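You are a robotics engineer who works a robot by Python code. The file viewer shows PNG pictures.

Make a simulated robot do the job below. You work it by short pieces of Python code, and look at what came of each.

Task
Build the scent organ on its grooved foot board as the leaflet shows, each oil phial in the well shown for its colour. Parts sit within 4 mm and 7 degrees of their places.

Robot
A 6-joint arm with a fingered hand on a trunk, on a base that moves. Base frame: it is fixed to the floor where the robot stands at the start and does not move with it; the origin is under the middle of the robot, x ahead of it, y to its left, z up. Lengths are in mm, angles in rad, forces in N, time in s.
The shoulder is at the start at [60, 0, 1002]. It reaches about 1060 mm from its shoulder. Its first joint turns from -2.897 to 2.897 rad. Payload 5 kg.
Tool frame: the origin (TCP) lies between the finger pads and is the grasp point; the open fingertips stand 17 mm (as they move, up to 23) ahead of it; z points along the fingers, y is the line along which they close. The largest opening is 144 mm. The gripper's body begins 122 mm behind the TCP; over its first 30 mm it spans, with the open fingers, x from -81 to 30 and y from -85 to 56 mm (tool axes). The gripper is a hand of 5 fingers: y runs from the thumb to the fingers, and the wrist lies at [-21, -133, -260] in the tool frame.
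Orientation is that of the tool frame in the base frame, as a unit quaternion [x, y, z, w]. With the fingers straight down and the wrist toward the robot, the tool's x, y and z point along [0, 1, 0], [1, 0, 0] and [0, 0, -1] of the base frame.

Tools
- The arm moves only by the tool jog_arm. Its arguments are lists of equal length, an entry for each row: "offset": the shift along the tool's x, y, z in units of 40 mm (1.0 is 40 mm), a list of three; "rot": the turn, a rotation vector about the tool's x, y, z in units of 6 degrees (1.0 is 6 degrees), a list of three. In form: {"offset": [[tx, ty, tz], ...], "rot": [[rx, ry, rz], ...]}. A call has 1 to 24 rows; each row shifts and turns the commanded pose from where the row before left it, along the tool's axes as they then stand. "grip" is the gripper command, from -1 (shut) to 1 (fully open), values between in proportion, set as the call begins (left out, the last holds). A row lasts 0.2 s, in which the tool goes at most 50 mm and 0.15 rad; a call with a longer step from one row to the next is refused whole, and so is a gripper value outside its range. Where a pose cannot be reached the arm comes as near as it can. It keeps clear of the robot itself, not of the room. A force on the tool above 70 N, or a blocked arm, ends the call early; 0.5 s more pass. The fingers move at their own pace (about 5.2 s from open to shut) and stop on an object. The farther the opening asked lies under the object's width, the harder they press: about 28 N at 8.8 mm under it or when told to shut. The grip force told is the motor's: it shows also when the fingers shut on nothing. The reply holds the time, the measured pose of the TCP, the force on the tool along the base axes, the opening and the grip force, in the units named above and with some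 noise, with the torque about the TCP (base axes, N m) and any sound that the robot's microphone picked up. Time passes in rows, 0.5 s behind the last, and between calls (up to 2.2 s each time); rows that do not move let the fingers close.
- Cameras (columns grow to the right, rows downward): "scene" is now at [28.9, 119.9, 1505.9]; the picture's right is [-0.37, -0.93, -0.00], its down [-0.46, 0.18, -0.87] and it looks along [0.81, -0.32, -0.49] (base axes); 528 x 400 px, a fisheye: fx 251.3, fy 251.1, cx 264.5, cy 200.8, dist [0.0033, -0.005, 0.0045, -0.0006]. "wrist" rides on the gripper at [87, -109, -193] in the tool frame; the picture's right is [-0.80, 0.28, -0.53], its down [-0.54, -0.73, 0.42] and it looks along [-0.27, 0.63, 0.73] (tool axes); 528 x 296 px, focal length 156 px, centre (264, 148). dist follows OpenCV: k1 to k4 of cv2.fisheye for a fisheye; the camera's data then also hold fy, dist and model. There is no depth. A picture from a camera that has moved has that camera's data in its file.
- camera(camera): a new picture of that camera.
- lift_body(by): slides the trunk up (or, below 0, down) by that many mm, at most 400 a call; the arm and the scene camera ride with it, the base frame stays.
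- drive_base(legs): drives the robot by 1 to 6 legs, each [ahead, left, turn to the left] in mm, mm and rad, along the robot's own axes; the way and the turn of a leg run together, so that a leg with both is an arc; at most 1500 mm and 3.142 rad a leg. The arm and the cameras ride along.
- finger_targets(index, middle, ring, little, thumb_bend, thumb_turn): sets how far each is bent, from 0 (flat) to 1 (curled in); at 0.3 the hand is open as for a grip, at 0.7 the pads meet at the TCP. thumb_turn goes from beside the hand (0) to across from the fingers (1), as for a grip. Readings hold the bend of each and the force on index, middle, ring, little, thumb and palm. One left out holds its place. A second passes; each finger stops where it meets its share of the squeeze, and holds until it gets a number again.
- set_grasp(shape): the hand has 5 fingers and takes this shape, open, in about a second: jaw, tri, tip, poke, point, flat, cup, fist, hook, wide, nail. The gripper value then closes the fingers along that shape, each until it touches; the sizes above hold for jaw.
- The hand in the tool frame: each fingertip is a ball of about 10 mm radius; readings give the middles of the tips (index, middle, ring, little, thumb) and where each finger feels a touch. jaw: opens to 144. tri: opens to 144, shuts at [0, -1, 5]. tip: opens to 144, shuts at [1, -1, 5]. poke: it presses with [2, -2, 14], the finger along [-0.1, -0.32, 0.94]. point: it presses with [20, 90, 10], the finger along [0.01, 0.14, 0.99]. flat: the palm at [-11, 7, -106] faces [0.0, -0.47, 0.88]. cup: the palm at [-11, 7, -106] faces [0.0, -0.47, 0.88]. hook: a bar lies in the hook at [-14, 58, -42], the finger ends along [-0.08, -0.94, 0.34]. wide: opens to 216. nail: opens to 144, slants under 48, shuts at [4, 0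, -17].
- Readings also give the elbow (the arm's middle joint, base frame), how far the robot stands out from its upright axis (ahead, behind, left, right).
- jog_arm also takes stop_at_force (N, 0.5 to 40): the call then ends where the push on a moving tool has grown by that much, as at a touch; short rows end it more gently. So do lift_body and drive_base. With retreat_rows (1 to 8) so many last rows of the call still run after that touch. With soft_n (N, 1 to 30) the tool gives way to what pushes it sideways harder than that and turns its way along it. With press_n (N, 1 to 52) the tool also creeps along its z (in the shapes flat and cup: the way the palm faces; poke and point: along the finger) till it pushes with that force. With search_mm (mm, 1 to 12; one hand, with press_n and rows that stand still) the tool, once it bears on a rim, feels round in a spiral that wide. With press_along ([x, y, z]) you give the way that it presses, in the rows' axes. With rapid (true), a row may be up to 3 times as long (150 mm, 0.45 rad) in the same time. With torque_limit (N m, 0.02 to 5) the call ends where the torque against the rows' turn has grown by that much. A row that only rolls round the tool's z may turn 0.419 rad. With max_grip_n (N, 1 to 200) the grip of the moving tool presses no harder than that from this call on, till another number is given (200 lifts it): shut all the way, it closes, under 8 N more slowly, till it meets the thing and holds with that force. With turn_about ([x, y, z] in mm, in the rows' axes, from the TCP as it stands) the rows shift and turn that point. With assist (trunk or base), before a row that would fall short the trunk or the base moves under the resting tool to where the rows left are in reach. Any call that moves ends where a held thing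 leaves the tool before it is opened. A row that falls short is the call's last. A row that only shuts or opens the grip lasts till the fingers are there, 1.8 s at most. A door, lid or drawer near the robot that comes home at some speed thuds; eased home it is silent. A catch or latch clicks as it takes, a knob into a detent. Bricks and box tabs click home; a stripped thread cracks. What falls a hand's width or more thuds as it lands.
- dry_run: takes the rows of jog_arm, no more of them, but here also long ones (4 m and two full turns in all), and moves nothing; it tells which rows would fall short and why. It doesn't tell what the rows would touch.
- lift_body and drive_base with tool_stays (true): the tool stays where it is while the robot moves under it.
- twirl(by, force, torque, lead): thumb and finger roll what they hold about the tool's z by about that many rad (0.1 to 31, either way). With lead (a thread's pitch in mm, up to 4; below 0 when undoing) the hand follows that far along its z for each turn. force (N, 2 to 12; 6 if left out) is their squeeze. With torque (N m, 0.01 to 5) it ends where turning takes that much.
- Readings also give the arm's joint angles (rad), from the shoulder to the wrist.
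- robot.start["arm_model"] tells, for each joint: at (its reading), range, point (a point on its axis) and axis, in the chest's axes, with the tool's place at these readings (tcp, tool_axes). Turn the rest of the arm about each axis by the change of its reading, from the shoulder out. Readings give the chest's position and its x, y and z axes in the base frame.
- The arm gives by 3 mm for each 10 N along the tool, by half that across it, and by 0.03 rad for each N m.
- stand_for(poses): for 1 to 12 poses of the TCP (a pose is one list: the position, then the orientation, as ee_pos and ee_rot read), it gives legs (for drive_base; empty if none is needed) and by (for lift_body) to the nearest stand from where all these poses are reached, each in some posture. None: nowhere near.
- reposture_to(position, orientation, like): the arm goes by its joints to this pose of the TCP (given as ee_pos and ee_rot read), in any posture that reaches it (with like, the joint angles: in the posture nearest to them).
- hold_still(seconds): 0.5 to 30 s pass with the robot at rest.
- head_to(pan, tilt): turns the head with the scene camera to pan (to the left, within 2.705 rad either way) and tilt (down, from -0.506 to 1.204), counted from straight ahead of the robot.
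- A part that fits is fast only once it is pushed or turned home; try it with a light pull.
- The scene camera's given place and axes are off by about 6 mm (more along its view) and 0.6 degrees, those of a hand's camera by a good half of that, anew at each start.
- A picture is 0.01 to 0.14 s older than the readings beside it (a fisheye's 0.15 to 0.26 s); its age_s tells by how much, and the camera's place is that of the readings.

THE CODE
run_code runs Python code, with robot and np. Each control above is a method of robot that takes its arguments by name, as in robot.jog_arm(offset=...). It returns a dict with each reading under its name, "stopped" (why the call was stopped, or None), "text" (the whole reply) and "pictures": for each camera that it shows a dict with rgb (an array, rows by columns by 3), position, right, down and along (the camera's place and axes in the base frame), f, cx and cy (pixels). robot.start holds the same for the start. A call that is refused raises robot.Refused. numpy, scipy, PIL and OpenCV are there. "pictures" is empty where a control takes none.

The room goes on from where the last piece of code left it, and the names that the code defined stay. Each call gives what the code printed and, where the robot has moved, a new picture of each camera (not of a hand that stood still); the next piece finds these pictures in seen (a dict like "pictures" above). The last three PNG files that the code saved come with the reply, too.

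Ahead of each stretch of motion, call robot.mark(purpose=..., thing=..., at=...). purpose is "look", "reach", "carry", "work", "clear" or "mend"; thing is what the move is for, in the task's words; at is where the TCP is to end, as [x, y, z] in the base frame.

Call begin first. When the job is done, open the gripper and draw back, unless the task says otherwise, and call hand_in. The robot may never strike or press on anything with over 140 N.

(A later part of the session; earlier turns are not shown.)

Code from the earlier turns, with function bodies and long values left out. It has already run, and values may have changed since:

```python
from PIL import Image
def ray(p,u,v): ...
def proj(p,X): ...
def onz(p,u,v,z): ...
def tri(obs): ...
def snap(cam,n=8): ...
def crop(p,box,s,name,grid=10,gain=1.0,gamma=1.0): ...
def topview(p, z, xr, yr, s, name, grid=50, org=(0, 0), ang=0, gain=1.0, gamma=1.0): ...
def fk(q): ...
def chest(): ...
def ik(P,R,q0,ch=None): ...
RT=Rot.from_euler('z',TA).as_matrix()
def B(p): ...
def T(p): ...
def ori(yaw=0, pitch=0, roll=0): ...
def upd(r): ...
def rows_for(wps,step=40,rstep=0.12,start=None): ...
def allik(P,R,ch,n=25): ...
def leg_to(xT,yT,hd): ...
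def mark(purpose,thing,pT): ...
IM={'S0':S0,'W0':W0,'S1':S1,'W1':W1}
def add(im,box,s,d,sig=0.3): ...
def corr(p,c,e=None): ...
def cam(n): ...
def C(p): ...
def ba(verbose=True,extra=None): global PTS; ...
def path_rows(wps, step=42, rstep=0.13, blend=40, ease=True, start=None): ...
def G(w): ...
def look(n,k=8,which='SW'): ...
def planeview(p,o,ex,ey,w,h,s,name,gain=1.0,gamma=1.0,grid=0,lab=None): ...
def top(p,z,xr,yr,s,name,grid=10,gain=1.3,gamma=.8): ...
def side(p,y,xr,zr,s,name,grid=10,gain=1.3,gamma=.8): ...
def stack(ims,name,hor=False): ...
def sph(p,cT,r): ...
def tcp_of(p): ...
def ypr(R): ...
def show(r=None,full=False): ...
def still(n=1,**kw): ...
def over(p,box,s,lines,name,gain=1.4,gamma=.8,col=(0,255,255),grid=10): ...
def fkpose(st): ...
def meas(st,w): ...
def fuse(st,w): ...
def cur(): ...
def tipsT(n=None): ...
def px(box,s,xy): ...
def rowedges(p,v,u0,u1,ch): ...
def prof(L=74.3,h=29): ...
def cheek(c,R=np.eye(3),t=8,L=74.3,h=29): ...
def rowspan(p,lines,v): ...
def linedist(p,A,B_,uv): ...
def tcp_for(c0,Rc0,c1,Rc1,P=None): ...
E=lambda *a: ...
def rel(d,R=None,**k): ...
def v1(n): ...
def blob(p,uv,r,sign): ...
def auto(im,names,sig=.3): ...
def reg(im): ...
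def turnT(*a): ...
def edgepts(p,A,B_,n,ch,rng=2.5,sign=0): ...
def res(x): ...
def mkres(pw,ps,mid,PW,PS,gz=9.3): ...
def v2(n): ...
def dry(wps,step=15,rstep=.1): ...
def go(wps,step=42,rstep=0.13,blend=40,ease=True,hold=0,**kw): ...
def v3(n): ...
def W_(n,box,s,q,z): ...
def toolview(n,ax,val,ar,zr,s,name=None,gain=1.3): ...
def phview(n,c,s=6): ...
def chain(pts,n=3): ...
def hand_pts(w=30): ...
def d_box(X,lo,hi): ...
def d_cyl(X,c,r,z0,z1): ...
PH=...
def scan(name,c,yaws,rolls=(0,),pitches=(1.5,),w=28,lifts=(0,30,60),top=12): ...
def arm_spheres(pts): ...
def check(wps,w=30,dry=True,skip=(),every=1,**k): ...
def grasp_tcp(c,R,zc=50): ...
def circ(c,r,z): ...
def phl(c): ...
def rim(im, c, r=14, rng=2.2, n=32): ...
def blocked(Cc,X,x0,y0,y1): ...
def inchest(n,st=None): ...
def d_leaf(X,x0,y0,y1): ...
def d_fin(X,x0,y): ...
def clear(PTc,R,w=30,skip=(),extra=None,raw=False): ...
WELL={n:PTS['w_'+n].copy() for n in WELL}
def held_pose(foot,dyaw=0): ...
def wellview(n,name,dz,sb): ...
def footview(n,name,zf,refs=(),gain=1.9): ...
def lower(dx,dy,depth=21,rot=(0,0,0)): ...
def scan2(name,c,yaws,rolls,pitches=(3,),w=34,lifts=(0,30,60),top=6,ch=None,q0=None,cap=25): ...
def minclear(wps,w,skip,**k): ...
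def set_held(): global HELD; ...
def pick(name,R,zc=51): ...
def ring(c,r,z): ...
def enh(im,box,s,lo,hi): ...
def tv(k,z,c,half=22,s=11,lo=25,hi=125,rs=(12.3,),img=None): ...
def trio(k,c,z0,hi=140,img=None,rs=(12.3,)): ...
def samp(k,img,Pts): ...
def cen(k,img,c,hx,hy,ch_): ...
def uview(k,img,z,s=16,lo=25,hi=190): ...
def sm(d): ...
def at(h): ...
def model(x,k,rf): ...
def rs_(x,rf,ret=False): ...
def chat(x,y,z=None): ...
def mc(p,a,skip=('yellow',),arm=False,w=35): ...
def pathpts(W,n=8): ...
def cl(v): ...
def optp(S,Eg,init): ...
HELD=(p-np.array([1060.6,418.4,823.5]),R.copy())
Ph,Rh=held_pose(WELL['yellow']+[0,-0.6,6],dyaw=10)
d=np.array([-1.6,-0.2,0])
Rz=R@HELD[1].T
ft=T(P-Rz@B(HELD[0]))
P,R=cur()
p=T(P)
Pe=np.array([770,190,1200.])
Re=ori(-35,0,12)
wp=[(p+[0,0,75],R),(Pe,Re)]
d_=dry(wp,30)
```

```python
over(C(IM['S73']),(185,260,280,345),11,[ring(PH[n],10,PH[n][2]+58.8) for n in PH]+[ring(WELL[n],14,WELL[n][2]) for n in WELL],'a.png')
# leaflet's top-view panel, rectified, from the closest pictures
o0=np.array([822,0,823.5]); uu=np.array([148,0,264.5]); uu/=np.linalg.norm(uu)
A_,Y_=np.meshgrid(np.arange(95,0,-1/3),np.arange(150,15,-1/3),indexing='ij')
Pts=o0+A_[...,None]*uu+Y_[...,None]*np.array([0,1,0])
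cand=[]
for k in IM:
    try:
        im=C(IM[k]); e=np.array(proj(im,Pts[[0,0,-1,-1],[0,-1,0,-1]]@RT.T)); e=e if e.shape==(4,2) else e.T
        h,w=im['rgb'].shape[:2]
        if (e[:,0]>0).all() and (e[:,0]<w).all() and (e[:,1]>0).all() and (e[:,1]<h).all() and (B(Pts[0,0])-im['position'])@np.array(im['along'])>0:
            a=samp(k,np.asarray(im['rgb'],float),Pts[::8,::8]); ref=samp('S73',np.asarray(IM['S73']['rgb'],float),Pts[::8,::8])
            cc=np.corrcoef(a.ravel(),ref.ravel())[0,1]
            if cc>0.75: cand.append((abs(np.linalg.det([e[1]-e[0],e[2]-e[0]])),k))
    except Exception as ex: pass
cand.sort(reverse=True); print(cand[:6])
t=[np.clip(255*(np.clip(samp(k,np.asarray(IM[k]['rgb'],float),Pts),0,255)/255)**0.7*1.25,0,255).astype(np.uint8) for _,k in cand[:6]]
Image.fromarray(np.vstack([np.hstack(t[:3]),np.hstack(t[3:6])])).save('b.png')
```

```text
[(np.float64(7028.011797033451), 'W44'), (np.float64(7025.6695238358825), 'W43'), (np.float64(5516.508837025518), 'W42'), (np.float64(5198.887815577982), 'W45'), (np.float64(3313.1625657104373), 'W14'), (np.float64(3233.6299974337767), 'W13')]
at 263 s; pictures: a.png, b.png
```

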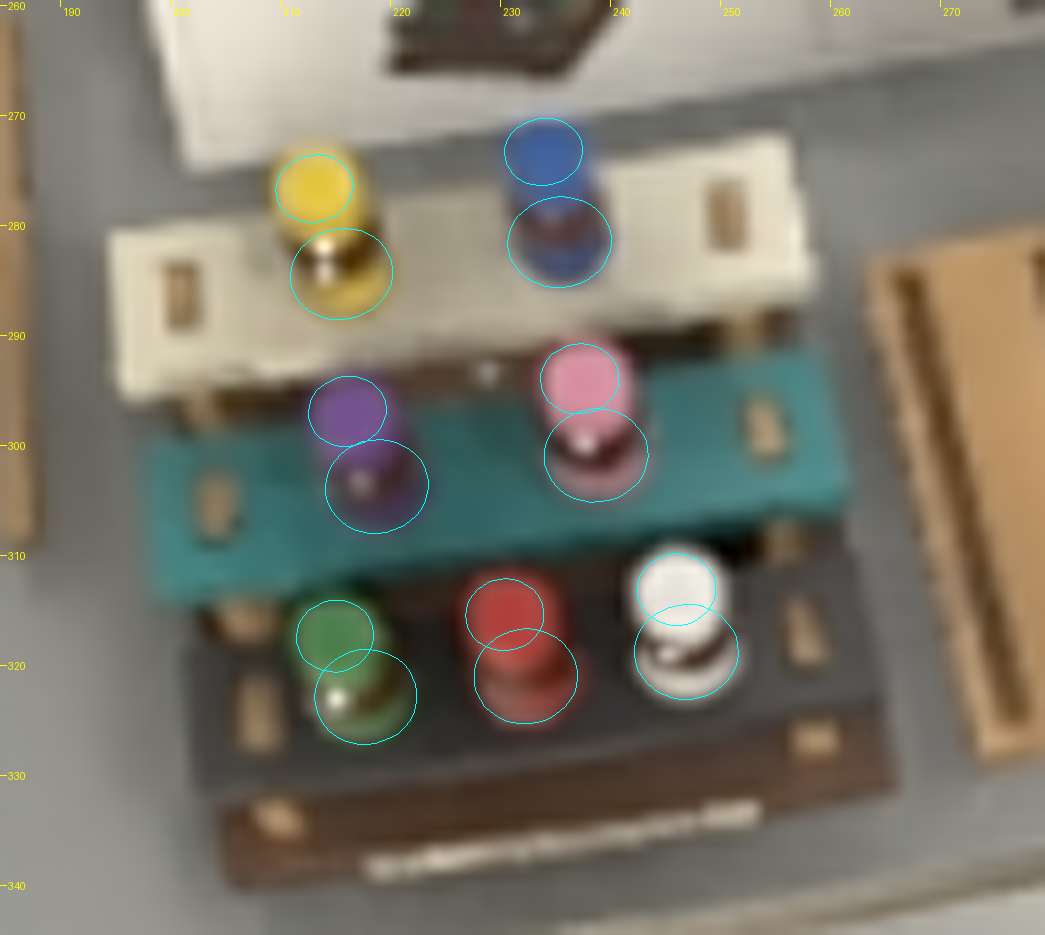

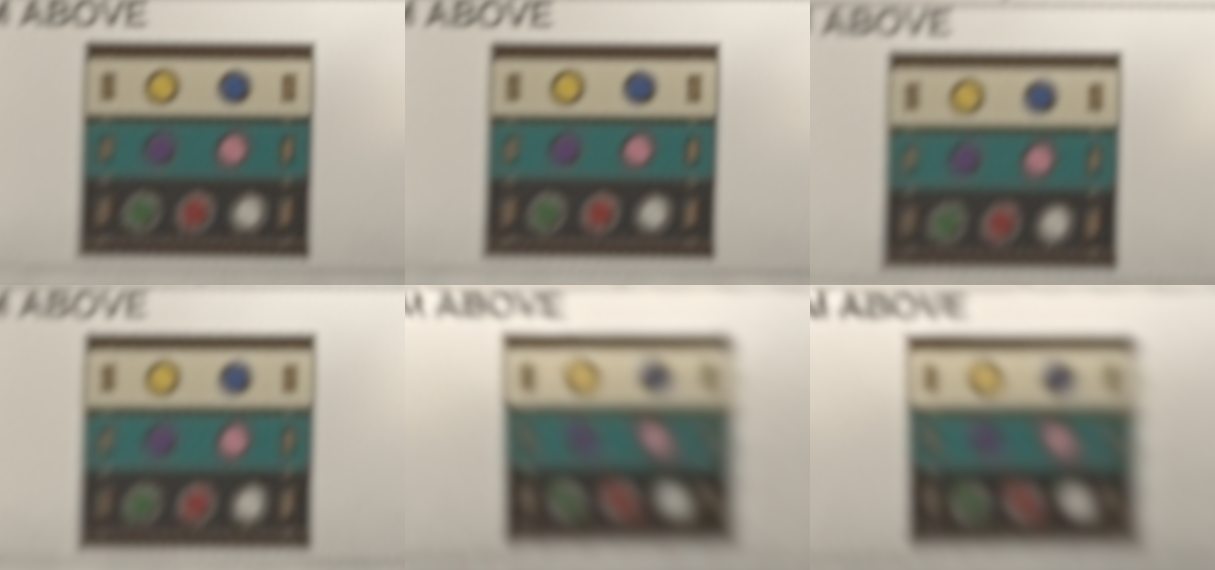

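Request:
hand_in()

```text
Handed in.
```

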